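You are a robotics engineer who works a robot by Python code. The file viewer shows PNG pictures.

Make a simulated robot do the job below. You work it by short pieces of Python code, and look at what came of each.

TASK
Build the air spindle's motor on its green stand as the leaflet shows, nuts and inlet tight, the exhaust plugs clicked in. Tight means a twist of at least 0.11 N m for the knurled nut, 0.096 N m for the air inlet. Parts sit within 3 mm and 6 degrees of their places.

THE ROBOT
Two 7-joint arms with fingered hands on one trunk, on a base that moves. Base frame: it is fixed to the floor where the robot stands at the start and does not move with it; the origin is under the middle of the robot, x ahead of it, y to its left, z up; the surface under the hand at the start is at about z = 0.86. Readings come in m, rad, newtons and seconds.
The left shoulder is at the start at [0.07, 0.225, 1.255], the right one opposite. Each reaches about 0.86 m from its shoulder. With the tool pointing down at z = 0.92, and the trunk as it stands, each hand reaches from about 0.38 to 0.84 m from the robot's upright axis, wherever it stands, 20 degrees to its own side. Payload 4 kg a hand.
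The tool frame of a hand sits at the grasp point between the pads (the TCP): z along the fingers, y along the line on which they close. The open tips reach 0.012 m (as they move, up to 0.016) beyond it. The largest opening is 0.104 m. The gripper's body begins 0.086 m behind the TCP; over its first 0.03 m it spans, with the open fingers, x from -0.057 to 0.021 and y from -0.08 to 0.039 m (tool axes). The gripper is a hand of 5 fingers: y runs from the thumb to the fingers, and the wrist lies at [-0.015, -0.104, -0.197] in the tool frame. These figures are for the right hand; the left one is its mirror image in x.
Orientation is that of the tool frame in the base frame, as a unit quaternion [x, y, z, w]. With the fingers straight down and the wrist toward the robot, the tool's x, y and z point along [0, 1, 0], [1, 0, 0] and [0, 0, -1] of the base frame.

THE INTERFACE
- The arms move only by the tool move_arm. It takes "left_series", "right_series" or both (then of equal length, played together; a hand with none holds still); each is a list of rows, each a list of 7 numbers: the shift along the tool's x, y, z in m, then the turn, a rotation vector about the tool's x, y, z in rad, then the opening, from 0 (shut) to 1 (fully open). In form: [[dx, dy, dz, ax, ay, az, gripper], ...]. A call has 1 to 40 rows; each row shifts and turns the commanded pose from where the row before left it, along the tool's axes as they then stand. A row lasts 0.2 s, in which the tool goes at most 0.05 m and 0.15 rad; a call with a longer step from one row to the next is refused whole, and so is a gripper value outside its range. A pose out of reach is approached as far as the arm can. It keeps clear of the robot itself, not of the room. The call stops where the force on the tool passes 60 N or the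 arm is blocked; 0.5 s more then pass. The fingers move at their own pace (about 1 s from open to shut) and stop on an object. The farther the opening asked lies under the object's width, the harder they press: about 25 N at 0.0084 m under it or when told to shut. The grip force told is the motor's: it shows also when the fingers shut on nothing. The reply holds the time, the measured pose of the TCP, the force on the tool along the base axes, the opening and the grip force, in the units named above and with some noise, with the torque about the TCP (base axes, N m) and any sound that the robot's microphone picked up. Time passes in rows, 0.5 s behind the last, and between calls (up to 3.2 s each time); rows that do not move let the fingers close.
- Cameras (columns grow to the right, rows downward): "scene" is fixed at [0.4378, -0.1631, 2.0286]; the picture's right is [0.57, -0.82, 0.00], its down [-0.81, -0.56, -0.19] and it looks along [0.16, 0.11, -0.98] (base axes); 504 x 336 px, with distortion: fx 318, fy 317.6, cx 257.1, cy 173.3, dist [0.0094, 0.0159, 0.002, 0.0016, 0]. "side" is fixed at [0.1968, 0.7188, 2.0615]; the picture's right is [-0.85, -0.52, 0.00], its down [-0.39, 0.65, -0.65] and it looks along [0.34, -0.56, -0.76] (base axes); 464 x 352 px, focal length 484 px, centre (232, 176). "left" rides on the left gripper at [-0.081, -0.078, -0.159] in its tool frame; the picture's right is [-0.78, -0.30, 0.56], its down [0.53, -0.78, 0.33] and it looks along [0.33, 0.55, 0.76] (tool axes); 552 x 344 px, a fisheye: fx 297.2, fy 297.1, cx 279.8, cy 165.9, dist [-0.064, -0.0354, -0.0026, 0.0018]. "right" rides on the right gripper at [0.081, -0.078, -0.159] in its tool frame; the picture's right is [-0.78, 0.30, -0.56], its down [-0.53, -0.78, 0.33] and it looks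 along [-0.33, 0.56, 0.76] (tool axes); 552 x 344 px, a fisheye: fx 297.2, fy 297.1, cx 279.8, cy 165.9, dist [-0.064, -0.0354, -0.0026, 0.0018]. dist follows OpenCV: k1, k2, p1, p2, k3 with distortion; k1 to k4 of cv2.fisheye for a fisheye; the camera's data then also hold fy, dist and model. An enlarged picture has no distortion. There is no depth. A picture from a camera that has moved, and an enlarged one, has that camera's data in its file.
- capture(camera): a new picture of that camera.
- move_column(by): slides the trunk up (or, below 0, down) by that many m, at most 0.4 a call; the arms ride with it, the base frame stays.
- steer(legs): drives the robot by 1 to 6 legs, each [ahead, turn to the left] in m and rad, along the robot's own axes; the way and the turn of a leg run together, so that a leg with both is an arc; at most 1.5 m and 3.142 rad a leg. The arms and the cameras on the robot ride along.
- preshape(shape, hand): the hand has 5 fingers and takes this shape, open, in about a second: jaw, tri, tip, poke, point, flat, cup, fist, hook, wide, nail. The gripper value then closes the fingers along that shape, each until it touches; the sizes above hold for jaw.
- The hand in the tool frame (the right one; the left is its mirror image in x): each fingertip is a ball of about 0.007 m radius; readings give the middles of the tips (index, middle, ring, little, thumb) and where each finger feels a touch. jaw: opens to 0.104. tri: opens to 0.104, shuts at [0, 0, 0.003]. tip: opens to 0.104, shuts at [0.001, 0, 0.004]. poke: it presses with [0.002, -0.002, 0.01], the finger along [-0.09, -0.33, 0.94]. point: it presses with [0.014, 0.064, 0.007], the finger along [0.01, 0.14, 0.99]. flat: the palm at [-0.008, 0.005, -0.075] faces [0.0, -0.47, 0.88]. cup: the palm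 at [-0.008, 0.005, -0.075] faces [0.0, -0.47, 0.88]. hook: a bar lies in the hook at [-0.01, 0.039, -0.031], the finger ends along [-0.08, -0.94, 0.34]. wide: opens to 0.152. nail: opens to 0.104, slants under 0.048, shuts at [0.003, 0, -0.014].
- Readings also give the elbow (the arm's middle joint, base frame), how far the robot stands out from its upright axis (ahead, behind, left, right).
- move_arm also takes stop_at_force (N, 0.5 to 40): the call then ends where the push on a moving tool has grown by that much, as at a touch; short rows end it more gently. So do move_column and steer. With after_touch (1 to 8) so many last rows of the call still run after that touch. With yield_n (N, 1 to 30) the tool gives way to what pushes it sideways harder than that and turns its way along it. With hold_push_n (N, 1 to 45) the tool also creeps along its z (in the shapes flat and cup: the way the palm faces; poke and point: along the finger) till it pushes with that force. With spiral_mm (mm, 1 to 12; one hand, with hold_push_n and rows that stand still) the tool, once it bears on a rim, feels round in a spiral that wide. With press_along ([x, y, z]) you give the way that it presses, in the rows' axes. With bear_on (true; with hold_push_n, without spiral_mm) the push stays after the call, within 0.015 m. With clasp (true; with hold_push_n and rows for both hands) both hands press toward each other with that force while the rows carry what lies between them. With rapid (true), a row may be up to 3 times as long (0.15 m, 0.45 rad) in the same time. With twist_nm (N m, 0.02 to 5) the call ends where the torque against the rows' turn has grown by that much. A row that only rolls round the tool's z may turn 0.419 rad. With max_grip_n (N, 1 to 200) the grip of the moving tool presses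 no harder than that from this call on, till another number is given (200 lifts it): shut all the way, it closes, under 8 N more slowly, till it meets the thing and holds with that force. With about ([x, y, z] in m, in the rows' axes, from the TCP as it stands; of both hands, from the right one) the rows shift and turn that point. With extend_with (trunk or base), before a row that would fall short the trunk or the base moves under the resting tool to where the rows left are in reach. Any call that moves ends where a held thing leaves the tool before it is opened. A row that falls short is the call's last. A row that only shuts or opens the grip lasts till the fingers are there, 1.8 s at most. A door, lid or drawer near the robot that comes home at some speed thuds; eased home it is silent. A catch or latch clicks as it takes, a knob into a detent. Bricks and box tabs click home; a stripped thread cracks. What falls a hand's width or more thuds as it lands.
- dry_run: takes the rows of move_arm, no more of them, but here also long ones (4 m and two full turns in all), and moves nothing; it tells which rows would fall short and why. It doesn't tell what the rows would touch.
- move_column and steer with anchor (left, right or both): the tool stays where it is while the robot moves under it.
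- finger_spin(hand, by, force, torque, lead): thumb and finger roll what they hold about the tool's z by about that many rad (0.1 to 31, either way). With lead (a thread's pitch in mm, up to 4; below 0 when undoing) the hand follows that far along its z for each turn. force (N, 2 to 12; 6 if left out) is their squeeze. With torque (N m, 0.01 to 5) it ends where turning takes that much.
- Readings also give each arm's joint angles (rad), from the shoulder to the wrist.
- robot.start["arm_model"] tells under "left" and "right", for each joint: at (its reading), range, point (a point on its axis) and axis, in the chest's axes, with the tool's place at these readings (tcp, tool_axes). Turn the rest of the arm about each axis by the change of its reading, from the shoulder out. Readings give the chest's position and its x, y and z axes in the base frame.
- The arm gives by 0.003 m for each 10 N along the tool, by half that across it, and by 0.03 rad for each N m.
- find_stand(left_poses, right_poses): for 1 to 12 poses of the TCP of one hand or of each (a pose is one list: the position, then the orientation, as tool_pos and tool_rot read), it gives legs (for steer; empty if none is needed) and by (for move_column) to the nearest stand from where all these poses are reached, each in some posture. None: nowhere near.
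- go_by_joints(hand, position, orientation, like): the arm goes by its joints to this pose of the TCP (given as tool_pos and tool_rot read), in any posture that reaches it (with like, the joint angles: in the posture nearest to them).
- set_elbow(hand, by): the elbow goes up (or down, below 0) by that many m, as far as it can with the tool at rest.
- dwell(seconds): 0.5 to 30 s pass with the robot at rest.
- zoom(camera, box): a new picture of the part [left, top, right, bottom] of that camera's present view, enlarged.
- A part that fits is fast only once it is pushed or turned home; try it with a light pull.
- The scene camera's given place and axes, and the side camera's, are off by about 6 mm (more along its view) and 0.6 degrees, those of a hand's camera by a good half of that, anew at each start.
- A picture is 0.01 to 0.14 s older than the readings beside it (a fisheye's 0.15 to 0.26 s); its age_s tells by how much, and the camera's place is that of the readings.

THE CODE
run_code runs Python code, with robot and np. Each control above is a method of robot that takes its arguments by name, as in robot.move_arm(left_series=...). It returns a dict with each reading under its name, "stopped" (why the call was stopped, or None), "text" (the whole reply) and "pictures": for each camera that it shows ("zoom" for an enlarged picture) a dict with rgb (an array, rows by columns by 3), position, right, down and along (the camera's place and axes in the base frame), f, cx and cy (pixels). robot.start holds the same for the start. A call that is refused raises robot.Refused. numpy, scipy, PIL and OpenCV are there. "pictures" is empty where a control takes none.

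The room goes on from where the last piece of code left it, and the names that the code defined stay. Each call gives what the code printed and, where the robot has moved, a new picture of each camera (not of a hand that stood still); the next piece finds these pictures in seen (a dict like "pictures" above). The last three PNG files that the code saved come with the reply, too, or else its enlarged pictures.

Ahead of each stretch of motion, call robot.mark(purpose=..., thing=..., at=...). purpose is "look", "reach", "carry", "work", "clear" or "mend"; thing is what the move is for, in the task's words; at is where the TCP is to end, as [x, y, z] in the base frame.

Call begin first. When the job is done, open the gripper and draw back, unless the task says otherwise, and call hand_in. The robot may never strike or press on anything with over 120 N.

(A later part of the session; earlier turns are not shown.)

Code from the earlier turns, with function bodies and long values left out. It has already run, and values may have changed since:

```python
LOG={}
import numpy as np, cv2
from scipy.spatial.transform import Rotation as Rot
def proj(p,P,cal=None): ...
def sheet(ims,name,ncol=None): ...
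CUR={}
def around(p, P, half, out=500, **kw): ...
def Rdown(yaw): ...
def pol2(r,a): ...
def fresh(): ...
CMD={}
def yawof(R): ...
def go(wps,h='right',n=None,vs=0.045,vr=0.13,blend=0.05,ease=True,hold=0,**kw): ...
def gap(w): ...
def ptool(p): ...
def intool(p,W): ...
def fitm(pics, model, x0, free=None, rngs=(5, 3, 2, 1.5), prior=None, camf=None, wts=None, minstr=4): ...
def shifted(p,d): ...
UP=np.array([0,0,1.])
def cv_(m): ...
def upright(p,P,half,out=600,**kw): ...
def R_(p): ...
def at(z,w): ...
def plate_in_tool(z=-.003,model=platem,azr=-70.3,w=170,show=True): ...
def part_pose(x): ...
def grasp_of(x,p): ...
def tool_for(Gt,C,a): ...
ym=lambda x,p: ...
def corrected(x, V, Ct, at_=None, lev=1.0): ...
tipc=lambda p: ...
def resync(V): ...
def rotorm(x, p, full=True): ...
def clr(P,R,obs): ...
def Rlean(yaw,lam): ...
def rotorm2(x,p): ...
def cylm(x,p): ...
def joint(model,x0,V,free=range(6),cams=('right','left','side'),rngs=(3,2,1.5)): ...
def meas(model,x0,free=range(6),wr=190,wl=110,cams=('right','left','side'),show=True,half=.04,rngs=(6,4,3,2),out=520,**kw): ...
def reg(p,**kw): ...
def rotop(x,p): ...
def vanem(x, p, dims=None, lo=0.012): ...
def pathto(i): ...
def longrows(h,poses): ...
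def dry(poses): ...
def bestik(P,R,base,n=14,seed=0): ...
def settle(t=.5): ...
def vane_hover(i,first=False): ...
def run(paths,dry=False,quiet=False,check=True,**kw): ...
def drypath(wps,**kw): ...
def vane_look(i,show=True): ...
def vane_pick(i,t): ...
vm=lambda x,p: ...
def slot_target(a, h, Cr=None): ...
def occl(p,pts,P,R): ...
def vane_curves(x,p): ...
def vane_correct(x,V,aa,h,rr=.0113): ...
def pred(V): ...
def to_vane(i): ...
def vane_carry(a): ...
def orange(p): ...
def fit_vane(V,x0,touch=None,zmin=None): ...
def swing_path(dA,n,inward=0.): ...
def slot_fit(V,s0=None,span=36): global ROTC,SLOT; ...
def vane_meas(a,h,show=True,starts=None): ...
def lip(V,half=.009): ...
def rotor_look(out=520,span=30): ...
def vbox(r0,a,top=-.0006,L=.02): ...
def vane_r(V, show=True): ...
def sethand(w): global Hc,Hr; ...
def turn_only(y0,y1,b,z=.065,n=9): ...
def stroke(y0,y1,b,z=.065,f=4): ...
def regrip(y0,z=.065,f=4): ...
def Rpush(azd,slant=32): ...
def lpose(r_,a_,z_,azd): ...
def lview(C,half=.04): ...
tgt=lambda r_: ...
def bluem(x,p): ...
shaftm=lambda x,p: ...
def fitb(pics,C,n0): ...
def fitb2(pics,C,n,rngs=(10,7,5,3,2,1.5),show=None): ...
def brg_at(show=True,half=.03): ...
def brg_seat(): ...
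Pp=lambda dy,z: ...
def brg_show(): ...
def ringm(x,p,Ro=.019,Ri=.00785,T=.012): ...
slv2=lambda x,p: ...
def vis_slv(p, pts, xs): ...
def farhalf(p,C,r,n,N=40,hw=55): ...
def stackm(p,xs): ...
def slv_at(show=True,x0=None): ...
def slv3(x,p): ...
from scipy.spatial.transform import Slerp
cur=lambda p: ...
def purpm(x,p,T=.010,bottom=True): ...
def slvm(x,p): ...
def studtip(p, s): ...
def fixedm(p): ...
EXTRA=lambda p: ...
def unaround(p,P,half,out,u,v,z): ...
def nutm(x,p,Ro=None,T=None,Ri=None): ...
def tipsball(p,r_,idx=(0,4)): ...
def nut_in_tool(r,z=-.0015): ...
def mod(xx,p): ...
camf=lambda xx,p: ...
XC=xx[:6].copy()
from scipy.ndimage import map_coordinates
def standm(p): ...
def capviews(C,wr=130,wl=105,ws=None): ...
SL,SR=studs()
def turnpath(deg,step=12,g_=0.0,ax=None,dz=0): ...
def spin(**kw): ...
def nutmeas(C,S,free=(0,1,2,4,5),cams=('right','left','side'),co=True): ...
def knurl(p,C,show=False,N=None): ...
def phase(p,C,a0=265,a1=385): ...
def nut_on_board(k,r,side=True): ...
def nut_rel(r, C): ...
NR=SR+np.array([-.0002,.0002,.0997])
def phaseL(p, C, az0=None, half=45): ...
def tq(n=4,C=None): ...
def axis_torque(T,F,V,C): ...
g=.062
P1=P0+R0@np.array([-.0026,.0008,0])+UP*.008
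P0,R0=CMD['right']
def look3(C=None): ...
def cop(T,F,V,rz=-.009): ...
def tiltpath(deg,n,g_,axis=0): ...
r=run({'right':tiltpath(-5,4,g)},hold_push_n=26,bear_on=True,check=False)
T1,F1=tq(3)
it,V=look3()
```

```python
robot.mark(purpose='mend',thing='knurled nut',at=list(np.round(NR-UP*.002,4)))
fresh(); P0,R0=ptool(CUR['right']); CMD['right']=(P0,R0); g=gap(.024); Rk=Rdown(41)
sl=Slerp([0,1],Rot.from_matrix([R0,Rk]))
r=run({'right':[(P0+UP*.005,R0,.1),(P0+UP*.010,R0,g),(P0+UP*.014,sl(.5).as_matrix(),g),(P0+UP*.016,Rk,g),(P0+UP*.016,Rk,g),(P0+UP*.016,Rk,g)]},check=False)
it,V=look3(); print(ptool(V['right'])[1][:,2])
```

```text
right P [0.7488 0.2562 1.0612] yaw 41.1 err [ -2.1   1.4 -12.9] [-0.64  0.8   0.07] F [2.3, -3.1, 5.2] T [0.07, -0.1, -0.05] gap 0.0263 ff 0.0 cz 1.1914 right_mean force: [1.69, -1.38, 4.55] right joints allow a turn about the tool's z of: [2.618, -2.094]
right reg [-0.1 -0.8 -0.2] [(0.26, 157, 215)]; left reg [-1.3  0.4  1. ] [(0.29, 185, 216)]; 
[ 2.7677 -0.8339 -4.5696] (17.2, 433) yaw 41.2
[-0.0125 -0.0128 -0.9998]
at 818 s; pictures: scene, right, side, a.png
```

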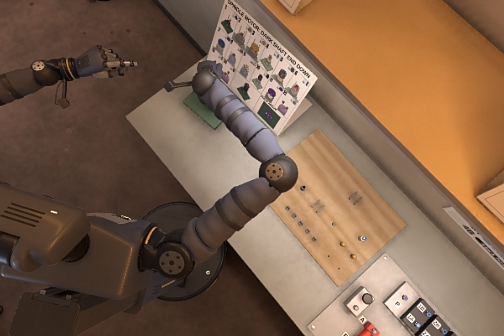

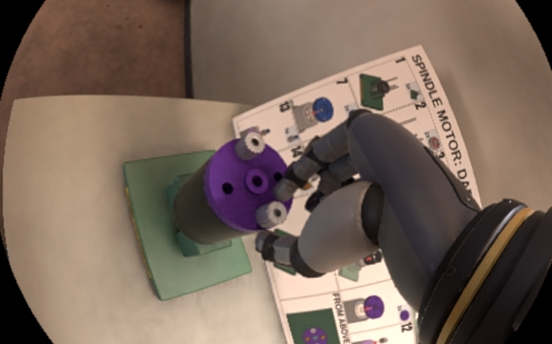

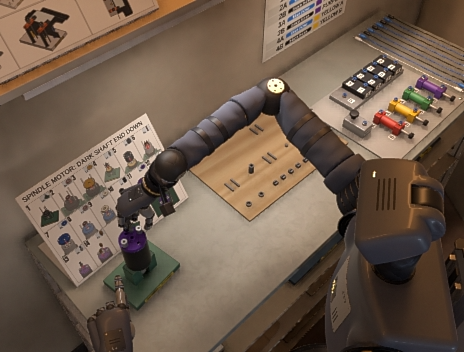

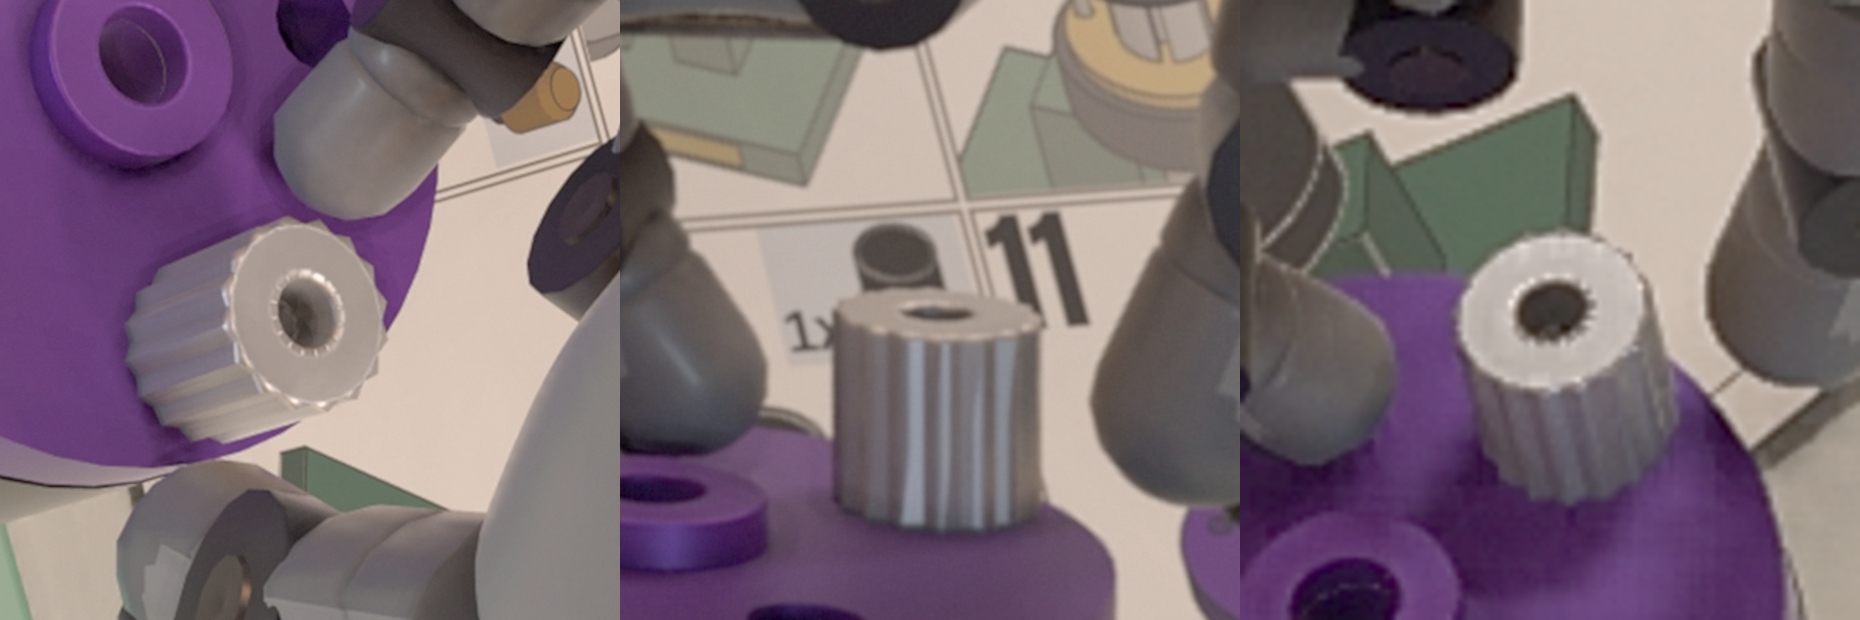

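```python
fresh(); P0,R0=ptool(CUR['right']); CMD['right']=(P0,R0); Rk=Rdown(41); g=gap(.021)
P1=P0+UP*.0052+R0@np.array([.0008,0,0])
r=run({'right':[(P0+UP*.003,R0,gap(.024)),(P1,Rk,g),(P1,Rk,g),(P1,Rk,g),(P1,Rk,g)]},check=False)
it,V=nut_rel(r,NR); print(phaseL(V['left'],NR),ptool(V['right'])[1][:,2])
```

```text
right P [0.7481 0.2576 1.0632] yaw 41.1 err [ 0.1 -0.8 -2.2] [0.09 0.46 0.07] F [0.3, -0.2, -0.4] T [-0.01, 0.03, 0.0] gap 0.0221 ff 0.1 cz 1.1914 right_mean force: [-0.12, -0.1, -0.03] right joints allow a turn about the tool's z of: [2.618, -2.094]
right reg [-1.8 -0.5  0.4] [(0.27, 158, 212)]; left reg [-1.4  0.2  1.2] [(0.28, 182, 218)]; 
[(0.47, 57, 82)] off [-0.5  -0.09  0.  ] in tool [ 1.4  -0.2  -1.69] phase (np.float64(9.7), np.float64(1.8)) yaw 41.1
(16.6, 445) [-0.007  -0.0028 -1.    ]
at 819 s; pictures: scene, right, side, a.png
```

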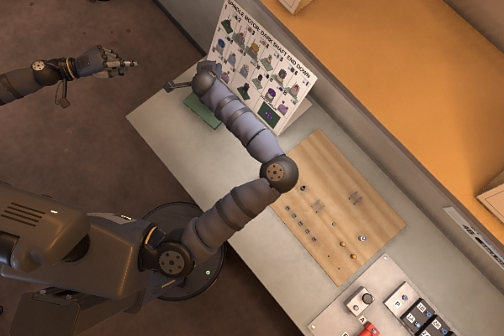

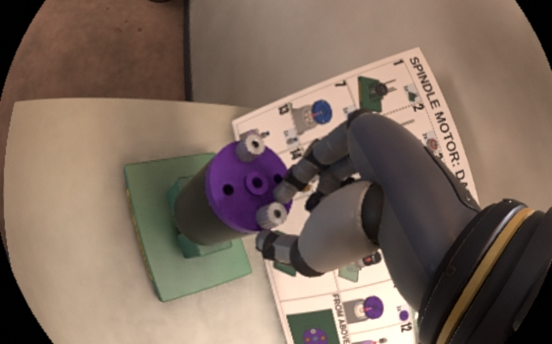

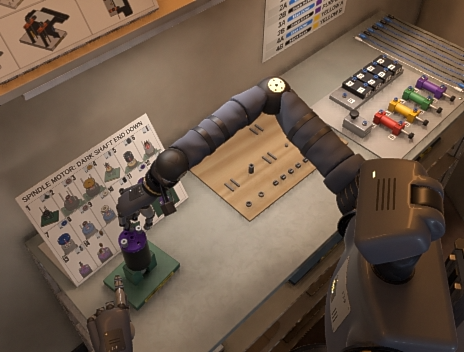

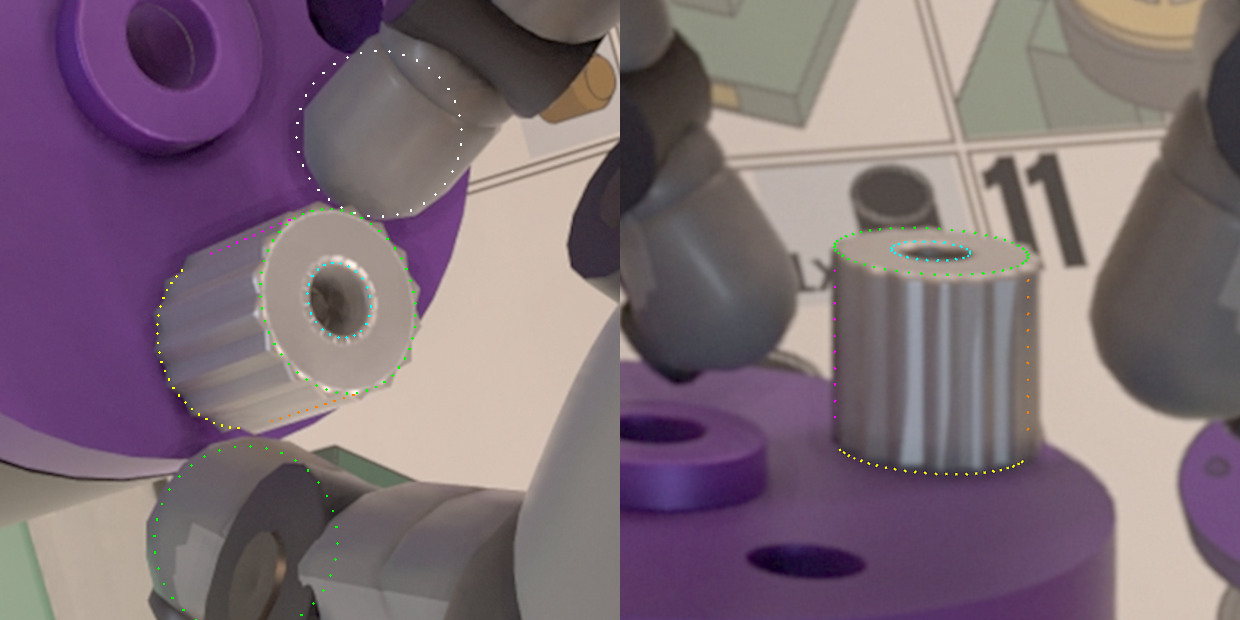

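```python
robot.mark(purpose='work',thing='knurled nut',at=list(np.round(NR-UP*.002,4)))
P0,R0=CMD['right']; P1=P0+R0@np.array([.0006,.0003,0])
r=run({'right':[(P1,R0,g),(P1,R0,0.0),(P1,R0,0.0)]},max_grip_n=200)
LOGT=[]
def step(deg,C,n=3,stp=1.5,g_=0.0,**kw):
    if deg:
        P0,R0=CMD['right']; r=run({'right':turnpath(deg,step=stp,g_=g_,ax=P0+R0@np.array([.0006,-.0006,0]))},check=False,quiet=True,**kw)
        if r['stopped']: print(r['stopped'][:80])
    T1,F1=tq(n); V=capviews(C); it=intool(V['right'],C); R=ptool(V['right'])[1]
    o=dict(yaw=round(yawof(R),1),T=round(axis_torque(T1,F1,V,C),3),ph=phaseL(V['left'],C,half=35),it=np.round(it*1e3,1),Ft=np.round(R.T@F1,1)); print('>>',o); LOGT.append(o); return o,V
o,V=step(0,NR,n=1)
o,V=step(-7,NR)
o,V=step(-6,NR)
sheet([around(V['right'],NR,.025,620,gam=.6),upright(V['left'],NR,.025,620,gam=.6),around(V['side'],NR,.025,620,gam=.6)],'a.png')
```

```text
right P [0.7483 0.2579 1.062 ] yaw 41.1 err [ 0.4 -1.1 -3.4] [-0.12  0.56  0.07] F [-0.6, 0.1, -0.1] T [-0.01, 0.0, 0.01] gap 0.0102 ff 25.1 cz 1.1914 right_mean force: [-0.59, -0.15, 0.06] right_touch: [[0.0009, 0.0081, 0.0029], -, -, -, [-0.0006, -0.0073, 0.0033]] right joints allow a turn about the tool's z of: [2.618, -2.094]
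Tz [0.01] mean [ 0.02 -0.01  0.01] F [-0.2 -0.6  0.4] tips [0.0006, 0.0109, 0.0028] [-0.0002, -0.0125, 0.0031] ff 25.0 [[0.0007, 0.0088, 0.0025], None, None, None, [0.0004, -0.0076, 0.0033]]
right reg [-0.8  0.1 -0.5] [(0.22, 145, 202)]; left reg [-1.3  0.1  1.2] [(0.3, 188, 221)]; 
>> {'yaw': np.float64(41.2), 'T': np.float64(0.009), 'ph': (16.8, 399), 'it': array([ 1.4, -0.3, -2.9]), 'Ft': array([-0.3, -0.5, -0.4])}
Tz [0.01 0.01 0.02] mean [-0.037 -0.007  0.013] F [-0.2 -5.1  0.2] tips [0.0006, 0.0109, 0.0028] [0.0, -0.0126, 0.0028] ff 24.9 [[0.0026, 0.008, 0.0031], None, None, None, [0.0007, -0.0079, 0.0034]]
right reg [-1.3  0.1  1.2] [(0.23, 152, 207)]; left reg [-2.5 -0.   0.6] [(0.38, 189, 224)]; 
>> {'yaw': np.float64(34.3), 'T': np.float64(0.003), 'ph': (17.5, 417), 'it': array([ 3.3, -0.1, -2.8]), 'Ft': array([-4.1, -3.1, -0.2])}
Tz [0.06 0.04 0.07] mean [ 0.007 -0.02   0.057] F [-0.9 -5.6 -0.3] tips [0.0006, 0.0109, 0.0028] [0.0003, -0.0111, 0.0016] ff 25.1 [[0.0012, 0.0071, 0.0028], None, None, None, [0.0017, -0.0082, 0.0018]]
right reg [-1.3 -0.4 -0.2] [(0.27, 163, 219)]; left reg [-2.5 -0.1  0.5] [(0.39, 186, 229)]; 
>> {'yaw': np.float64(28.2), 'T': np.float64(0.043), 'ph': (16.4, 379), 'it': array([ 3.9, -0.1, -2.6]), 'Ft': array([-4.5, -3.4,  0.3])}
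at 827 s; pictures: scene, right, side, a.png
```

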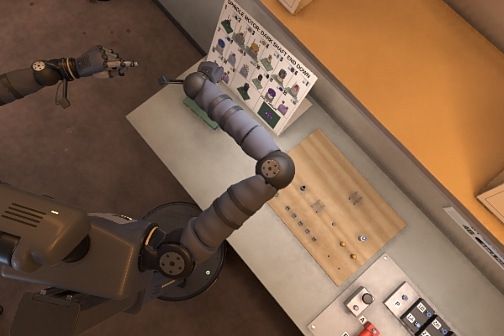

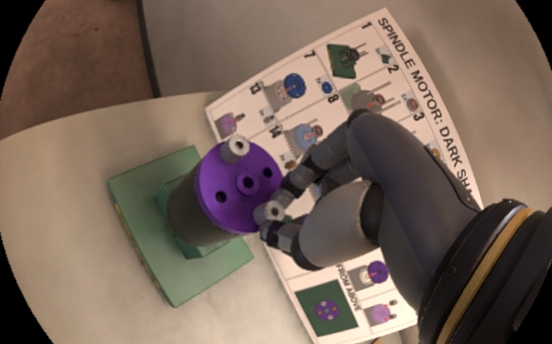

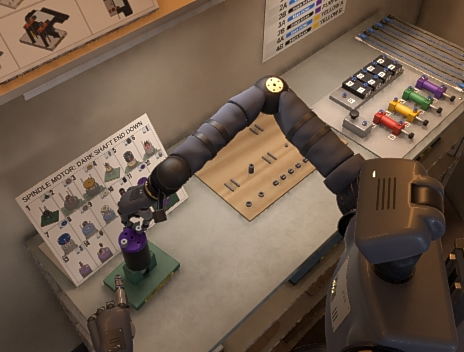

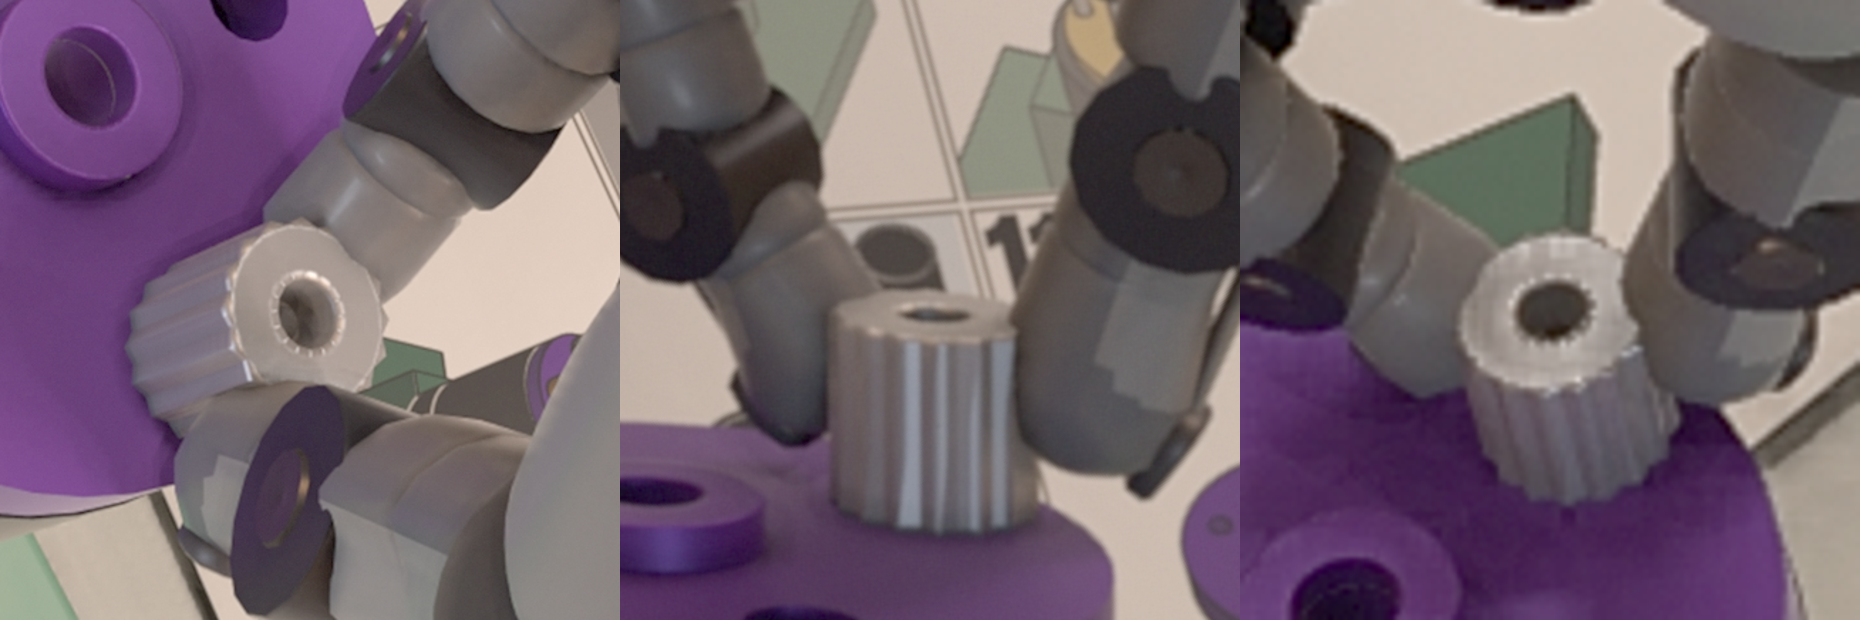

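```python
P0,R0=CMD['right']; g=gap(.020)
r=run({'right':[(P0,R0,g)]*2},quiet=True)
r=run({'right':turnpath(13,step=4.5,g_=g)+[]},quiet=True,check=False); P0,R0=CMD['right']
r=run({'right':[(P0,R0,g)]},quiet=True)
it,V=nut_rel(r,NR); print(phaseL(V['left'],NR,half=35))
```

```text
right reg [-0.7 -1.1  0.2] [(0.27, 153, 217)]; left reg [-1.1  0.9  2.1] [(0.36, 185, 222)]; 
[(0.45, 54, 81)] off [-0.44 -0.07  0.  ] in tool [ 1.08 -1.82 -2.  ] phase (np.float64(9.5), np.float64(1.88)) yaw 41.2
(16.4, 415)
at 830 s; pictures: scene, right, side, a.png
```

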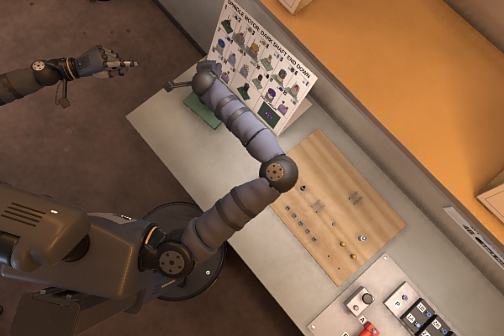

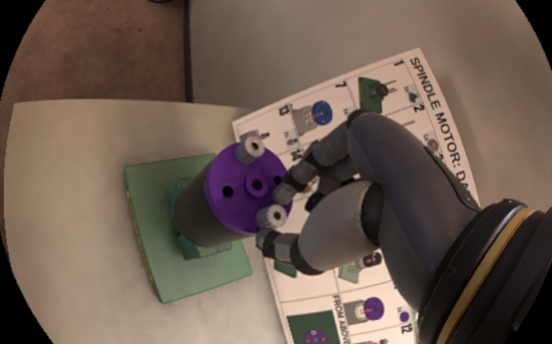

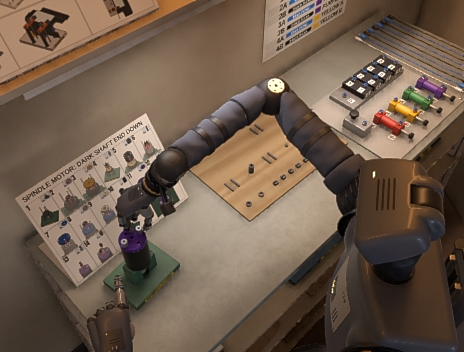

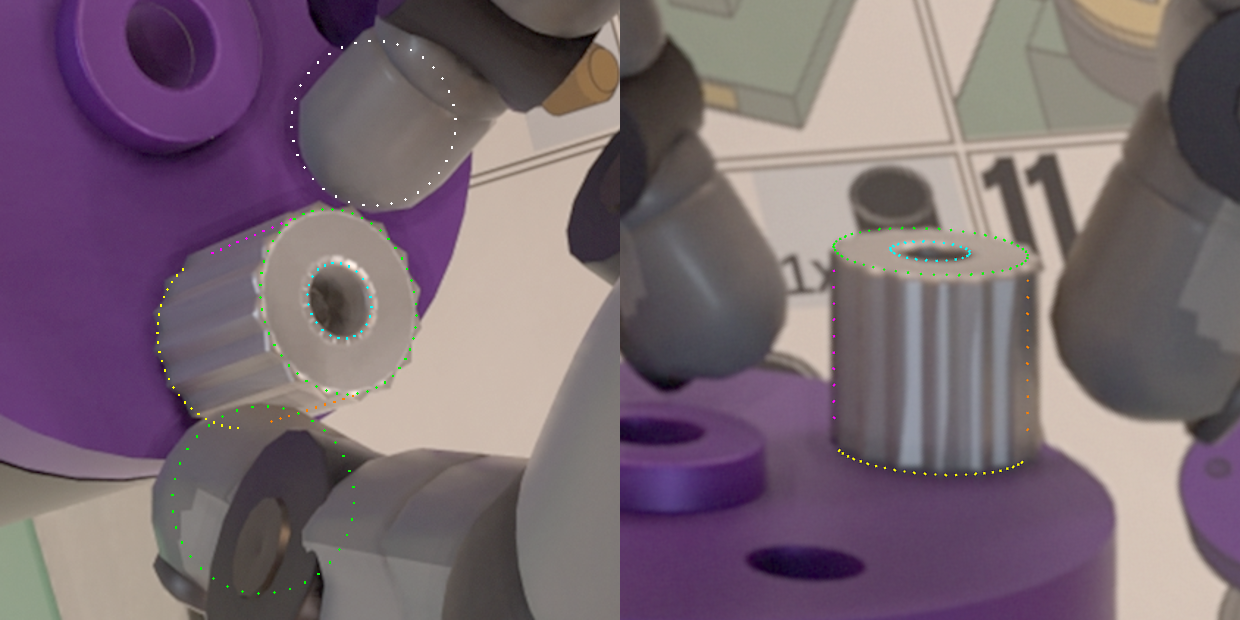

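```python
P0,R0=CMD['right']; P1=P0+R0@np.array([.0003,-.0008,.0005])
r=run({'right':[(P1,R0,g),(P1,R0,0.0),(P1,R0,0.0)]},max_grip_n=200)
for k in range(1,5):
    P=CMD['right'][0]+UP*.002
    r=run({'right':[(P,R0,0.0)]*3},check=False)
    V=capviews(NR); it=intool(V['right'],NR); print('>>',k,np.round(it*1e3,1),r['right_mean force'],r.get('right_touch'))
    if it[2]>0.0005 or abs(it[0]-.0007)>.0025 or r['right_mean force'][2]<-19: break
sheet([around(V['right'],NR,.025,620,gam=.6),upright(V['left'],NR,.025,620,gam=.6),around(V['side'],NR,.025,620,gam=.6)],'a.png')
```

```text
right P [0.7465 0.2575 1.0629] yaw 41.1 err [-0.6 -1.3 -2. ] [-0.07  0.41  0.07] F [-1.3, -1.2, -0.7] T [0.04, -0.03, -0.02] gap 0.0075 ff 25.2 cz 1.1908 right_mean force: [0.16, 0.35, 0.03] right_touch: [[0.0001, 0.0065, 0.004], -, -, -, [0.0, -0.0081, 0.0029]] right joints allow a turn about the tool's z of: [2.618, -2.094]
right P [0.7466 0.2574 1.0633] yaw 41.1 err [-0.5 -1.4 -3.6] [-0.07  0.41  0.07] F [-1.1, -0.7, -3.0] T [0.04, -0.01, -0.01] gap 0.0074 ff 25.7 cz 1.1908 right_mean force: [-1.02, -0.03, -2.75] right_touch: [[-0.0005, 0.0075, 0.0045], -, -, -, [-0.0003, -0.0074, 0.0038]] right joints allow a turn about the tool's z of: [2.618, -2.094]
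right reg [-1.6  0.4 -0.2] [(0.27, 147, 206)]; left reg [-1.5  1.4  2.2] [(0.38, 180, 223)]; 
>> 1 [ 0.4 -0.2 -1.8] [-1.02, -0.03, -2.75] [[-0.0005, 0.0075, 0.0045], None, None, None, [-0.0003, -0.0074, 0.0038]]
right P [0.748  0.2578 1.0641] yaw 41.1 err [ 0.9 -1.  -4.8] [-0.12  0.56  0.07] F [-2.4, 1.4, -6.8] T [0.02, -0.02, 0.02] gap 0.0076 ff 24.3 cz 1.1911 right_mean force: [-1.94, -0.01, -6.31] right_touch: [[-0.0005, 0.0065, 0.0037], -, -, -, [0.0003, -0.0081, 0.0041]] right joints allow a turn about the tool's z of: [2.618, -2.094]
right reg [-1.6 -1.  -1. ] [(0.24, 153, 202)]; left reg [-2.5  0.3  1.1] [(0.36, 189, 227)]; 
>> 2 [ 0.6 -0.4 -1.4] [-1.94, -0.01, -6.31] [[-0.0005, 0.0065, 0.0037], None, None, None, [0.0003, -0.0081, 0.0041]]
right P [0.7482 0.2578 1.0645] yaw 41.1 err [ 1.1 -1.  -6.4] [-0.18  0.71  0.07] F [-2.5, 0.8, -9.9] T [0.03, -0.01, 0.01] gap 0.0073 ff 25.7 cz 1.1912 right_mean force: [-2.71, -0.06, -9.11] right_touch: [[0.0013, 0.0073, 0.0041], -, -, -, [-0.0002, -0.0091, 0.0033]] right joints allow a turn about the tool's z of: [2.618, -2.094]
right reg [-1.4 -0.9 -1. ] [(0.26, 154, 211)]; left reg [-2.5  0.4  0.9] [(0.31, 195, 226)]; 
>> 3 [ 0.7 -0.8 -1. ] [-2.71, -0.06, -9.11] [[0.0013, 0.0073, 0.0041], None, None, None, [-0.0002, -0.0091, 0.0033]]
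right P [0.7475 0.2587 1.0647] yaw 41.1 err [ 0.4 -0.1 -8.2] [-0.18  0.71  0.07] F [-2.9, 0.3, -11.2] T [0.03, -0.06, -0.01] gap 0.0067 ff 25.1 cz 1.1912 right_mean force: [-2.83, 0.51, -10.98] right_touch: [[0.0008, 0.0071, 0.0034], -, -, -, [0.0004, -0.0088, 0.0028]] right joints allow a turn about the tool's z of: [2.618, -2.094]
right reg [-2.1  1.4  0.5] [(0.24, 153, 215)]; left reg [-2.6  0.5  1. ] [(0.35, 191, 229)]; 
>> 4 [ 0.9 -0.9 -0.5] [-2.83, 0.51, -10.98] [[0.0008, 0.0071, 0.0034], None, None, None, [0.0004, -0.0088, 0.0028]]
at 834 s; pictures: scene, right, side, a.png
```

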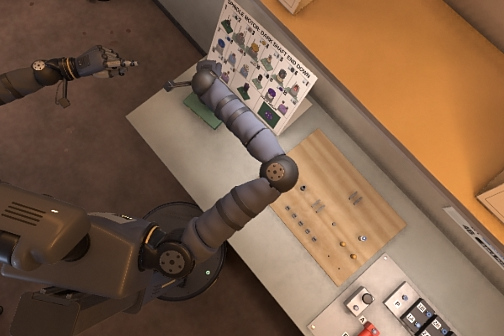

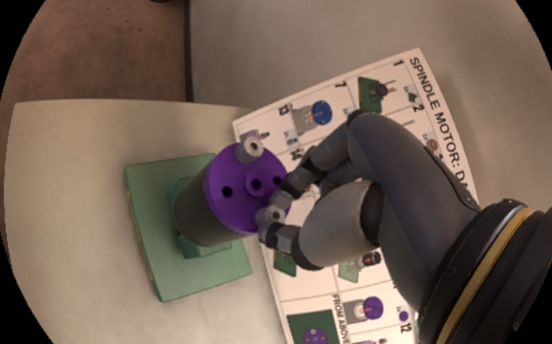

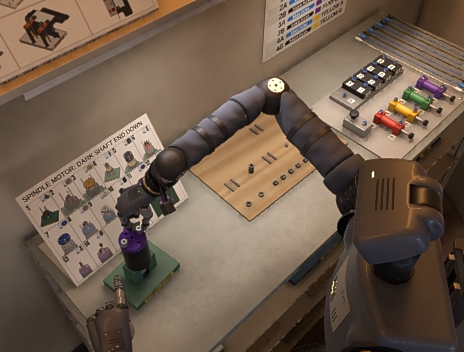

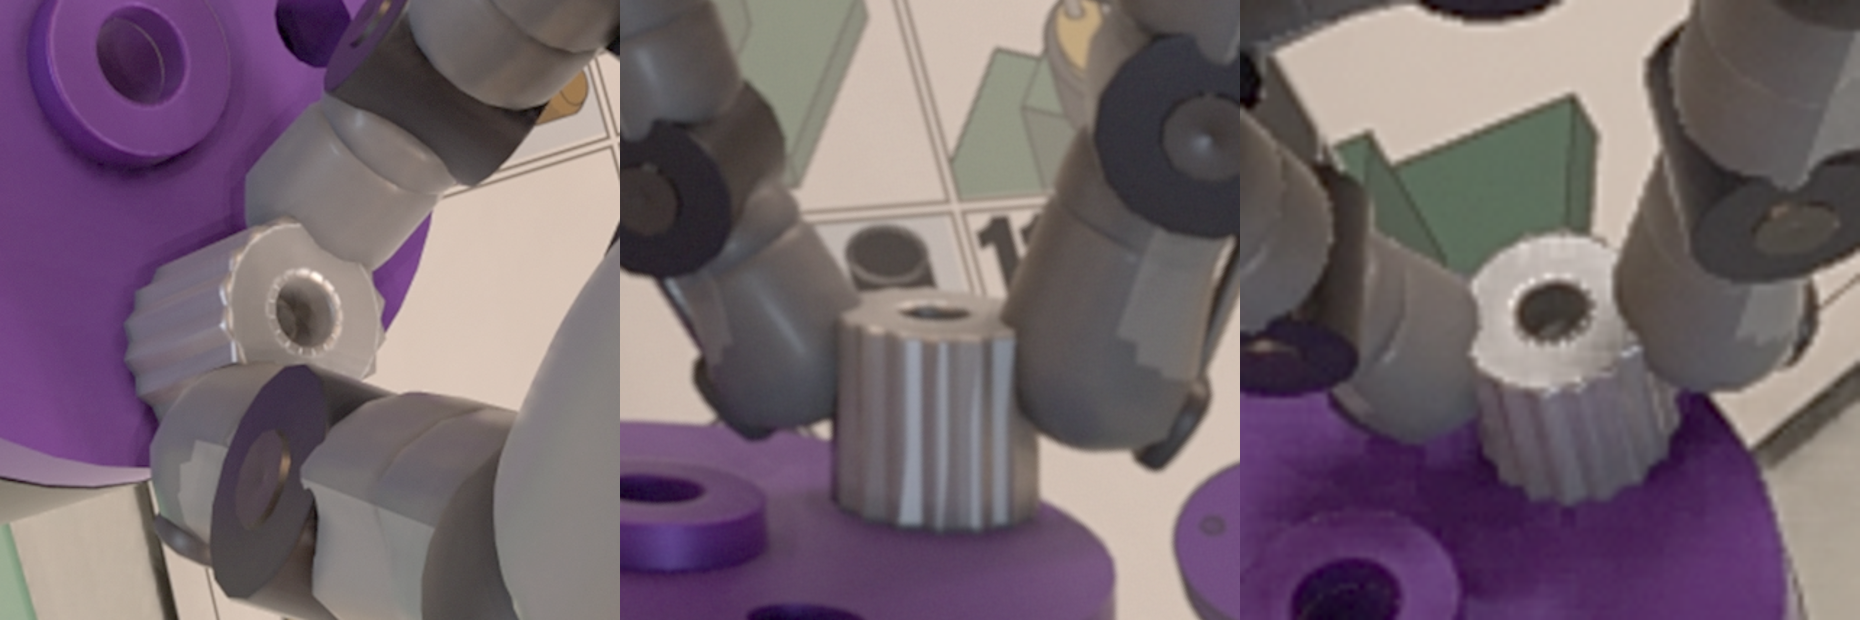

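```python
for k in range(5,9):
    P=CMD['right'][0]+UP*.002
    r=run({'right':[(P,R0,0.0)]*3},check=False,quiet=True)
    V=capviews(NR); it=intool(V['right'],NR); print('>>',k,np.round(it*1e3,1),r['right_mean force'],r['right_force'],r.get('right_touch'),r['right_finger_force'])
    if it[2]>0.0012 or abs(it[0]-.0007)>.0025 or r['right_mean force'][2]<-18: break
ps=LOG['capside']; d,q=fitm([ps],lambda d,p:purpm(XC,p),np.zeros(3),free=(2,),camf=lambda d,p:shifted(p,d)); print('cap shift',d*1e3,q)
sheet([around(V['right'],NR,.025,620,gam=.6),upright(V['left'],NR,.025,620,gam=.6),around(V['side'],NR,.025,620,gam=.6)],'a.png')
```

```text
right reg [-1.8 -0.5  0.4] [(0.25, 157, 214)]; left reg [-1.9 -0.1 -0. ] [(0.27, 199, 232)]; 
>> 5 [ 0.8 -1.5 10.8] [-1.41, 0.12, -5.31] [1.0, -0.7, 2.0] [None, None, None, None, [0.0011, -0.0062, 0.0103]] 15.9
cap shift [ 0.     0.    -0.701] [(0.57, 142, 232)]
at 836 s; pictures: scene, right, side, a.png
```

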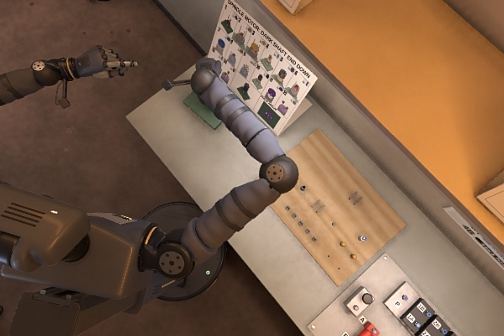

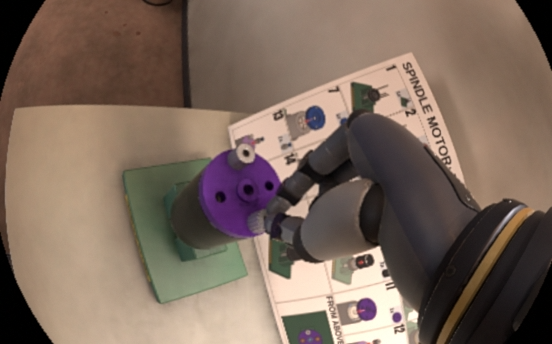

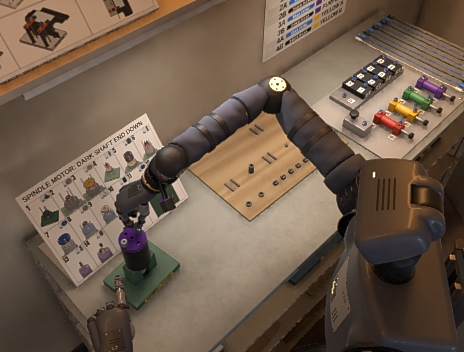

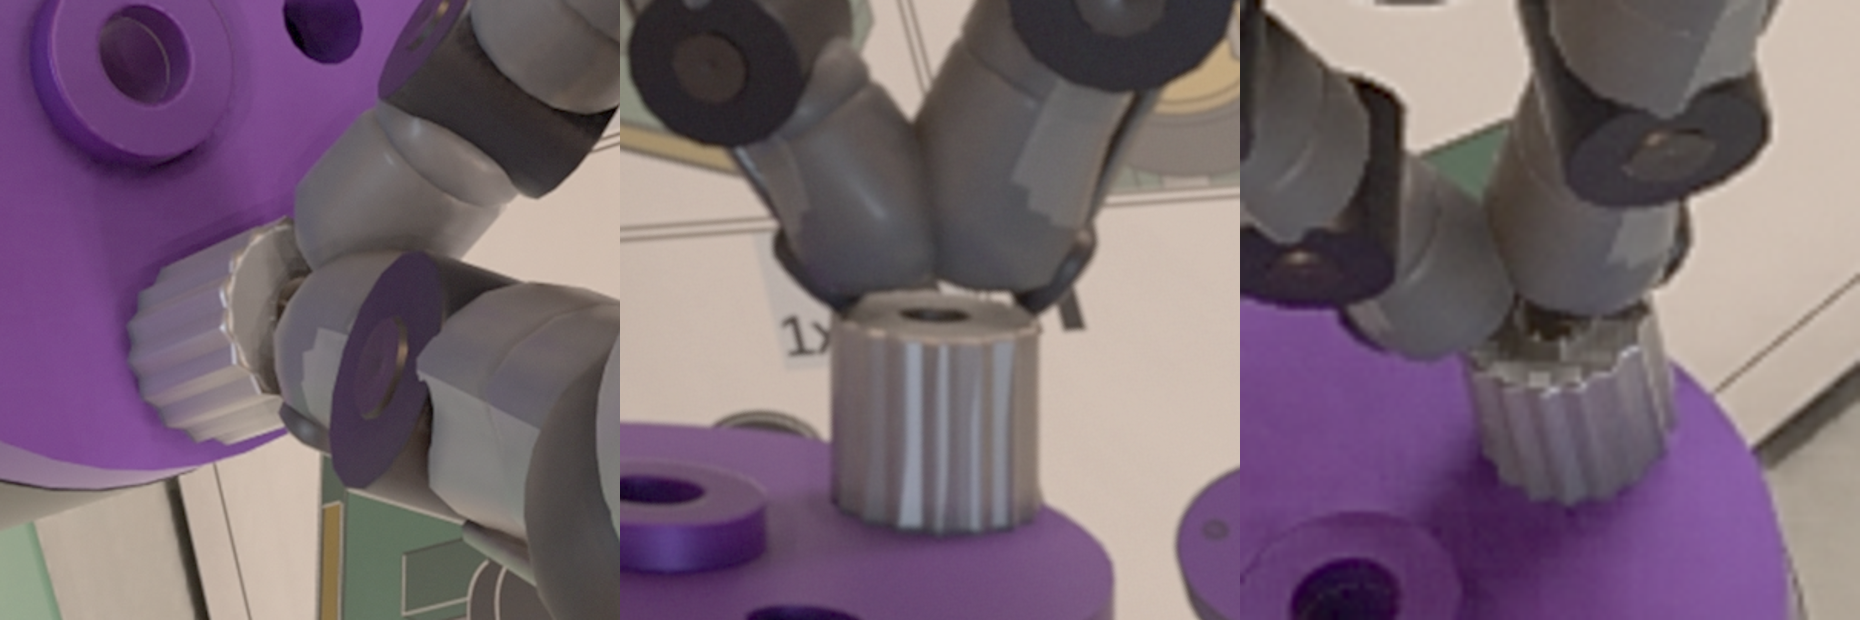

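```python
robot.mark(purpose='mend',thing='knurled nut',at=list(np.round(NR-UP*.003,4)))
fresh(); P0,R0=ptool(V['right']); CMD['right']=(P0,R0); g=gap(.022); Rk=Rdown(10)
NR=SR+np.array([-.0005,.00015,.0997])
Ph=NR-Rk@np.array([0.0003,-.0008,.0125]); P1=NR-Rk@np.array([0.0003,-.0008,-.0015])
r=go([(P0+UP*.003,R0,.1),(Ph,Rk,g)],blend=.002,vr=.1)
r=go([(P1,Rk,g)],n=4,hold=2,stop_at_force=4)
it,V=nut_rel(r,NR); print(phaseL(V['left'],NR,half=35))
```

```text
right P [0.7467 0.2571 1.0781] yaw 10.1 err [ 0.1 -1.2  1. ] [ 0.18 -0.15  0.14] F [1.0, -0.8, 0.1] T [-0.01, 0.0, 0.01] gap 0.0233 ff 0.1 cz 1.192 right joints allow a turn about the tool's z of: [2.094, -2.618]
right P [0.748  0.2586 1.0634] yaw 10.3 err [1.4 0.3 0.3] [-0.   0.   0.3] F [0.3, 0.7, 1.2] T [0.01, -0.01, -0.01] gap 0.0233 ff 0.0 cz 1.192 right_mean force: [-0.18, -0.01, 0.0] right joints allow a turn about the tool's z of: [2.094, -2.793]
right reg [-0.4 -0.7 -0.6] [(0.25, 166, 214)]; left reg [-2.1 -0.1  0.2] [(0.24, 183, 217)]; 
[(0.48, 57, 79)] off [-0.08  0.11  0.  ] in tool [ 0.2  -1.82 -2.68] phase (np.float64(21.6), np.float64(0.87)) yaw 10.3
(14.5, 319)
at 839 s; pictures: scene, right, side, a.png
```

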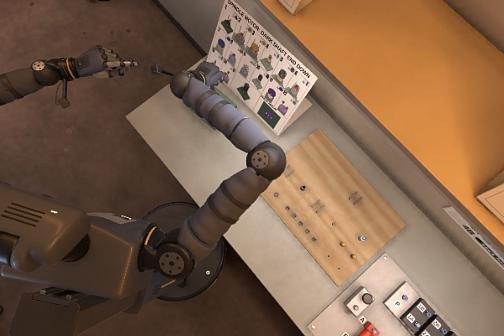

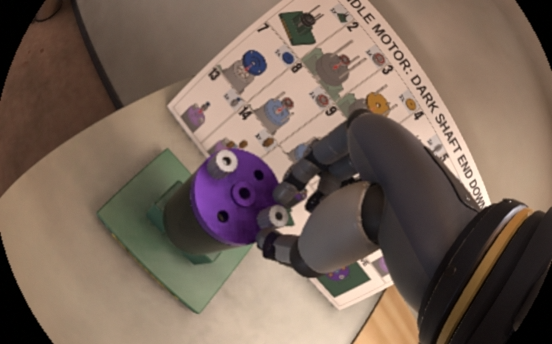

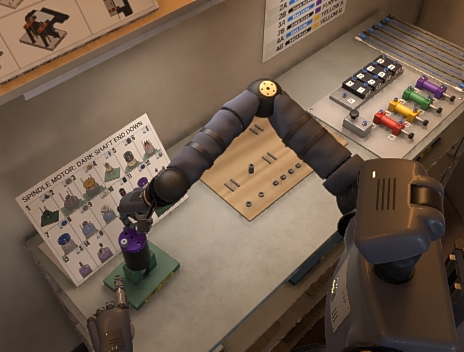

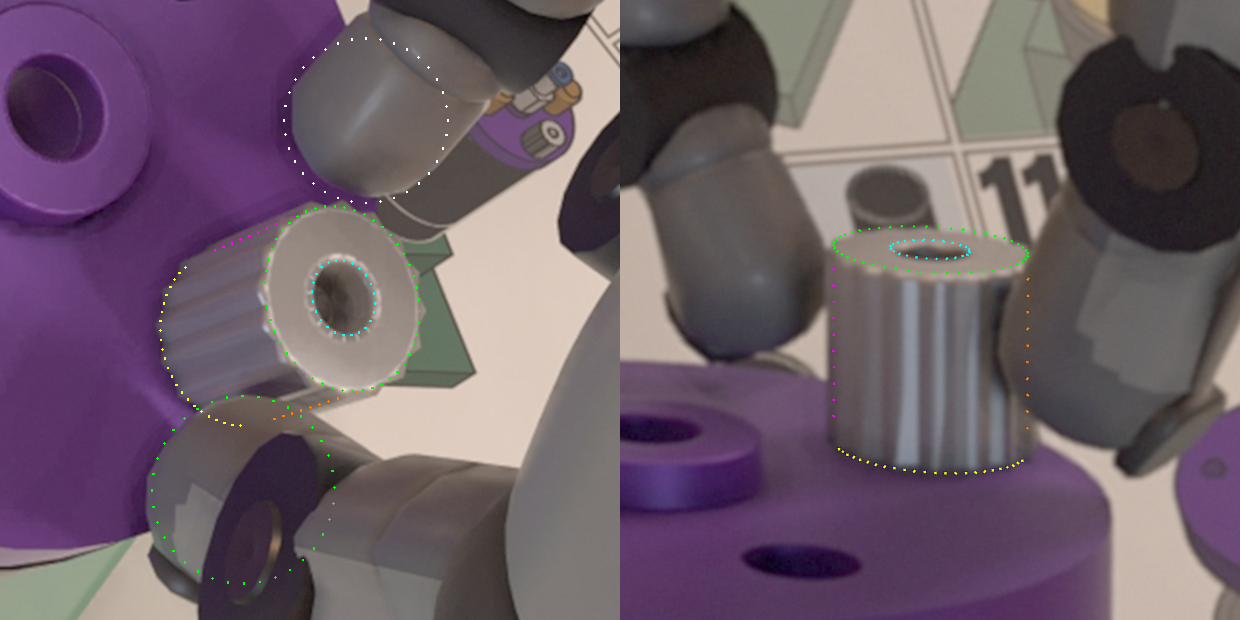

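```python
robot.mark(purpose='work',thing='knurled nut',at=list(np.round(NR-UP*.003,4)))
P0,R0=CMD['right']; P1=P0+R0@np.array([.0005,-.0009,0])
r=run({'right':[(P1,R0,g),(P1,R0,0.0),(P1,R0,0.0)]},max_grip_n=200)
o,V=step(-18,NR,n=4,stp=2.25)
sheet([around(V['right'],NR,.025,620,gam=.6),upright(V['left'],NR,.025,620,gam=.6),around(V['side'],NR,.025,620,gam=.6)],'a.png')
```

```text
right P [0.7472 0.2596 1.063 ] yaw 10.1 err [ 1.6  0.9 -0.1] [-0.    0.    0.14] F [-0.4, 0.0, -0.6] T [0.0, -0.02, 0.01] gap 0.0111 ff 25.0 cz 1.192 right_mean force: [0.2, 0.22, 0.03] right_touch: [[0.0012, 0.0071, 0.0032], -, -, -, [0.0003, -0.0078, 0.0022]] right joints allow a turn about the tool's z of: [2.094, -2.793]
Tz [0.04 0.08 0.08 0.12] mean [ 0.005 -0.018  0.08 ] F [0.8 2.5 0.7] tips [0.0014, 0.012, 0.003] [0.0002, -0.0126, 0.0015] ff 24.7 [[-0.0002, 0.007, 0.0035], None, None, None, [0.0004, -0.0083, 0.0021]]
right reg [-1.6 -0.8 -0.3] [(0.22, 181, 213)]; left reg [-2.2 -0.   0.4] [(0.28, 191, 226)]; 
>> {'yaw': np.float64(-7.6), 'T': np.float64(0.082), 'ph': (3.8, 95), 'it': array([-0.3, -0.7, -2.9]), 'Ft': array([ 2.6,  0.5, -0.7])}
at 845 s; pictures: scene, right, side, a.png
```

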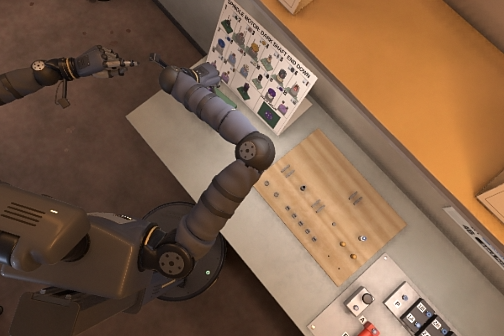

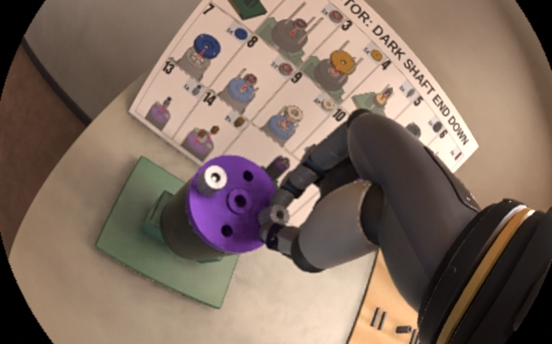

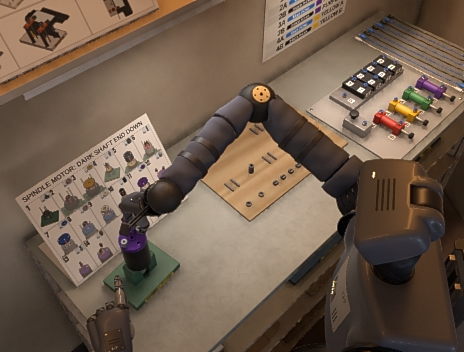

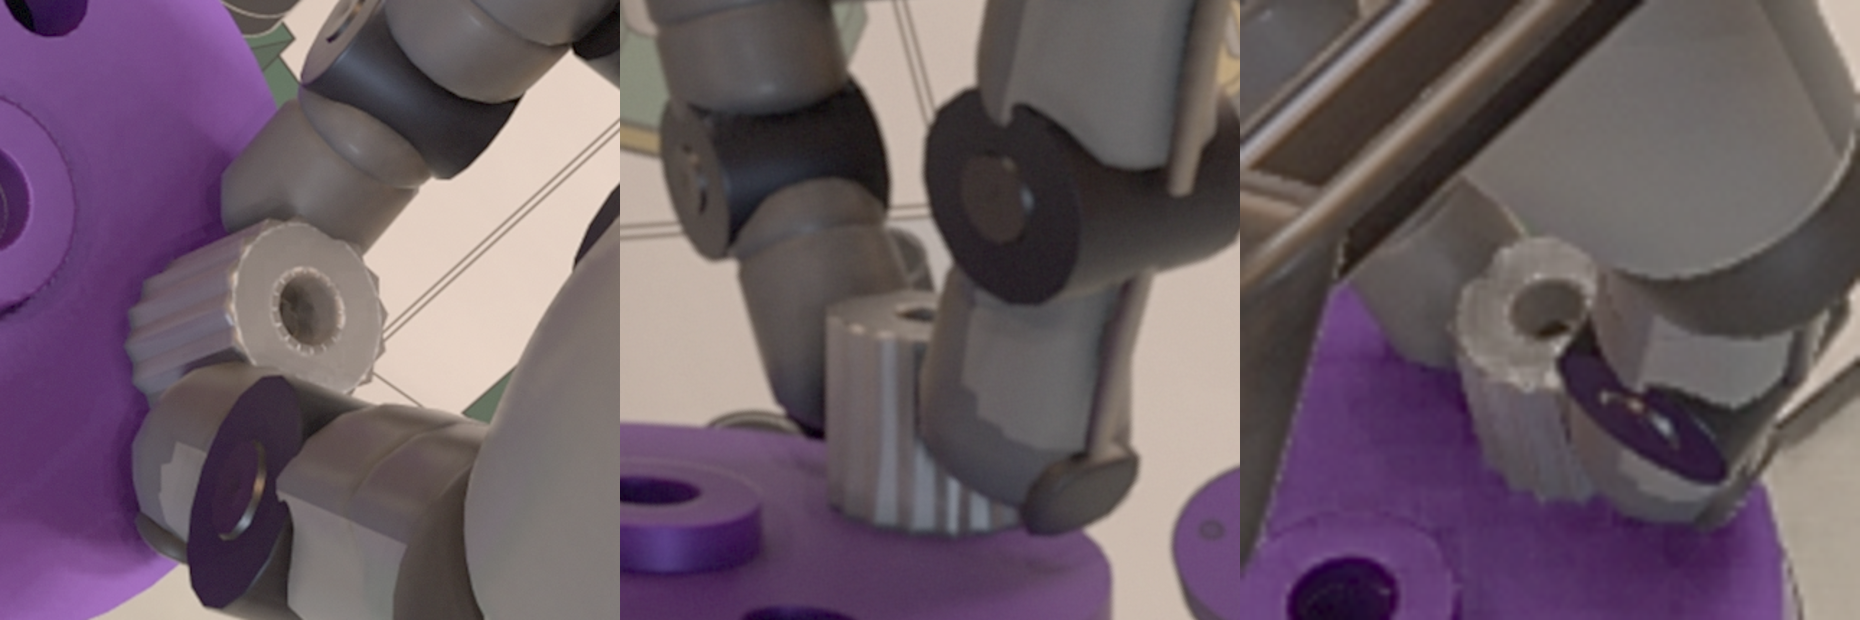

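```python
def phaseL(p,C,az0=None,half=35,zs=(.0135,.0142,.015,.0155)):
    d=p['position']-C; a=np.degrees(np.arctan2(d[1],d[0])); th=np.arange(a-half,a+half,.5); im=np.asarray(p['rgb'],float).mean(2); o=[]
    for z in zs:
        uv=np.array([proj(p,C-UP*z+pol2(.0076,np.radians(t))) for t in th]); o.append(map_coordinates(im,[uv[:,1],uv[:,0]],order=1))
    g_=np.mean(o,0); g_=(g_-g_.mean())*np.hanning(len(g_)); z=np.sum(g_*np.exp(1j*np.radians(th)*16)); return round(float(np.degrees(np.angle(z))/16%22.5),1),round(float(abs(z)))
print(phaseL(V['left'],NR)); HV=[V]
o,V=step(-7,NR,n=4,stp=2.3); HV.append(V)
sheet([upright(HV[0]['left'],NR-UP*.008,.014,620,gam=.6),upright(V['left'],NR-UP*.008,.014,620,gam=.6),around(V['right'],NR,.025,620,gam=.6)],'a.png')
```

```text
(22.2, 363)
stopped in row 3 (right hand): the held thing left the tool; the commanded pose 
Tz [ 0.03 -0.04 -0.01 -0.03] mean [ 0.    -0.023 -0.012] F [ 9.7  2.5 -1. ] tips [0.0022, 0.0036, 0.0022] [0.0112, 0.0093, -0.0047] ff 25.2 [[0.0041, 0.0032, -0.0003], None, None, None, None]
right reg [-1.2 -0.6 -0.1] [(0.23, 170, 212)]; left reg [-2.2  0.9  2.8] [(0.35, 187, 229)]; 
>> {'yaw': np.float64(-10.6), 'T': np.float64(0.019), 'ph': (0.8, 361), 'it': array([-0.1, -7.9, -3.8]), 'Ft': array([4.2, 9.1, 1. ])}
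at 848 s; pictures: scene, right, side, a.png
```

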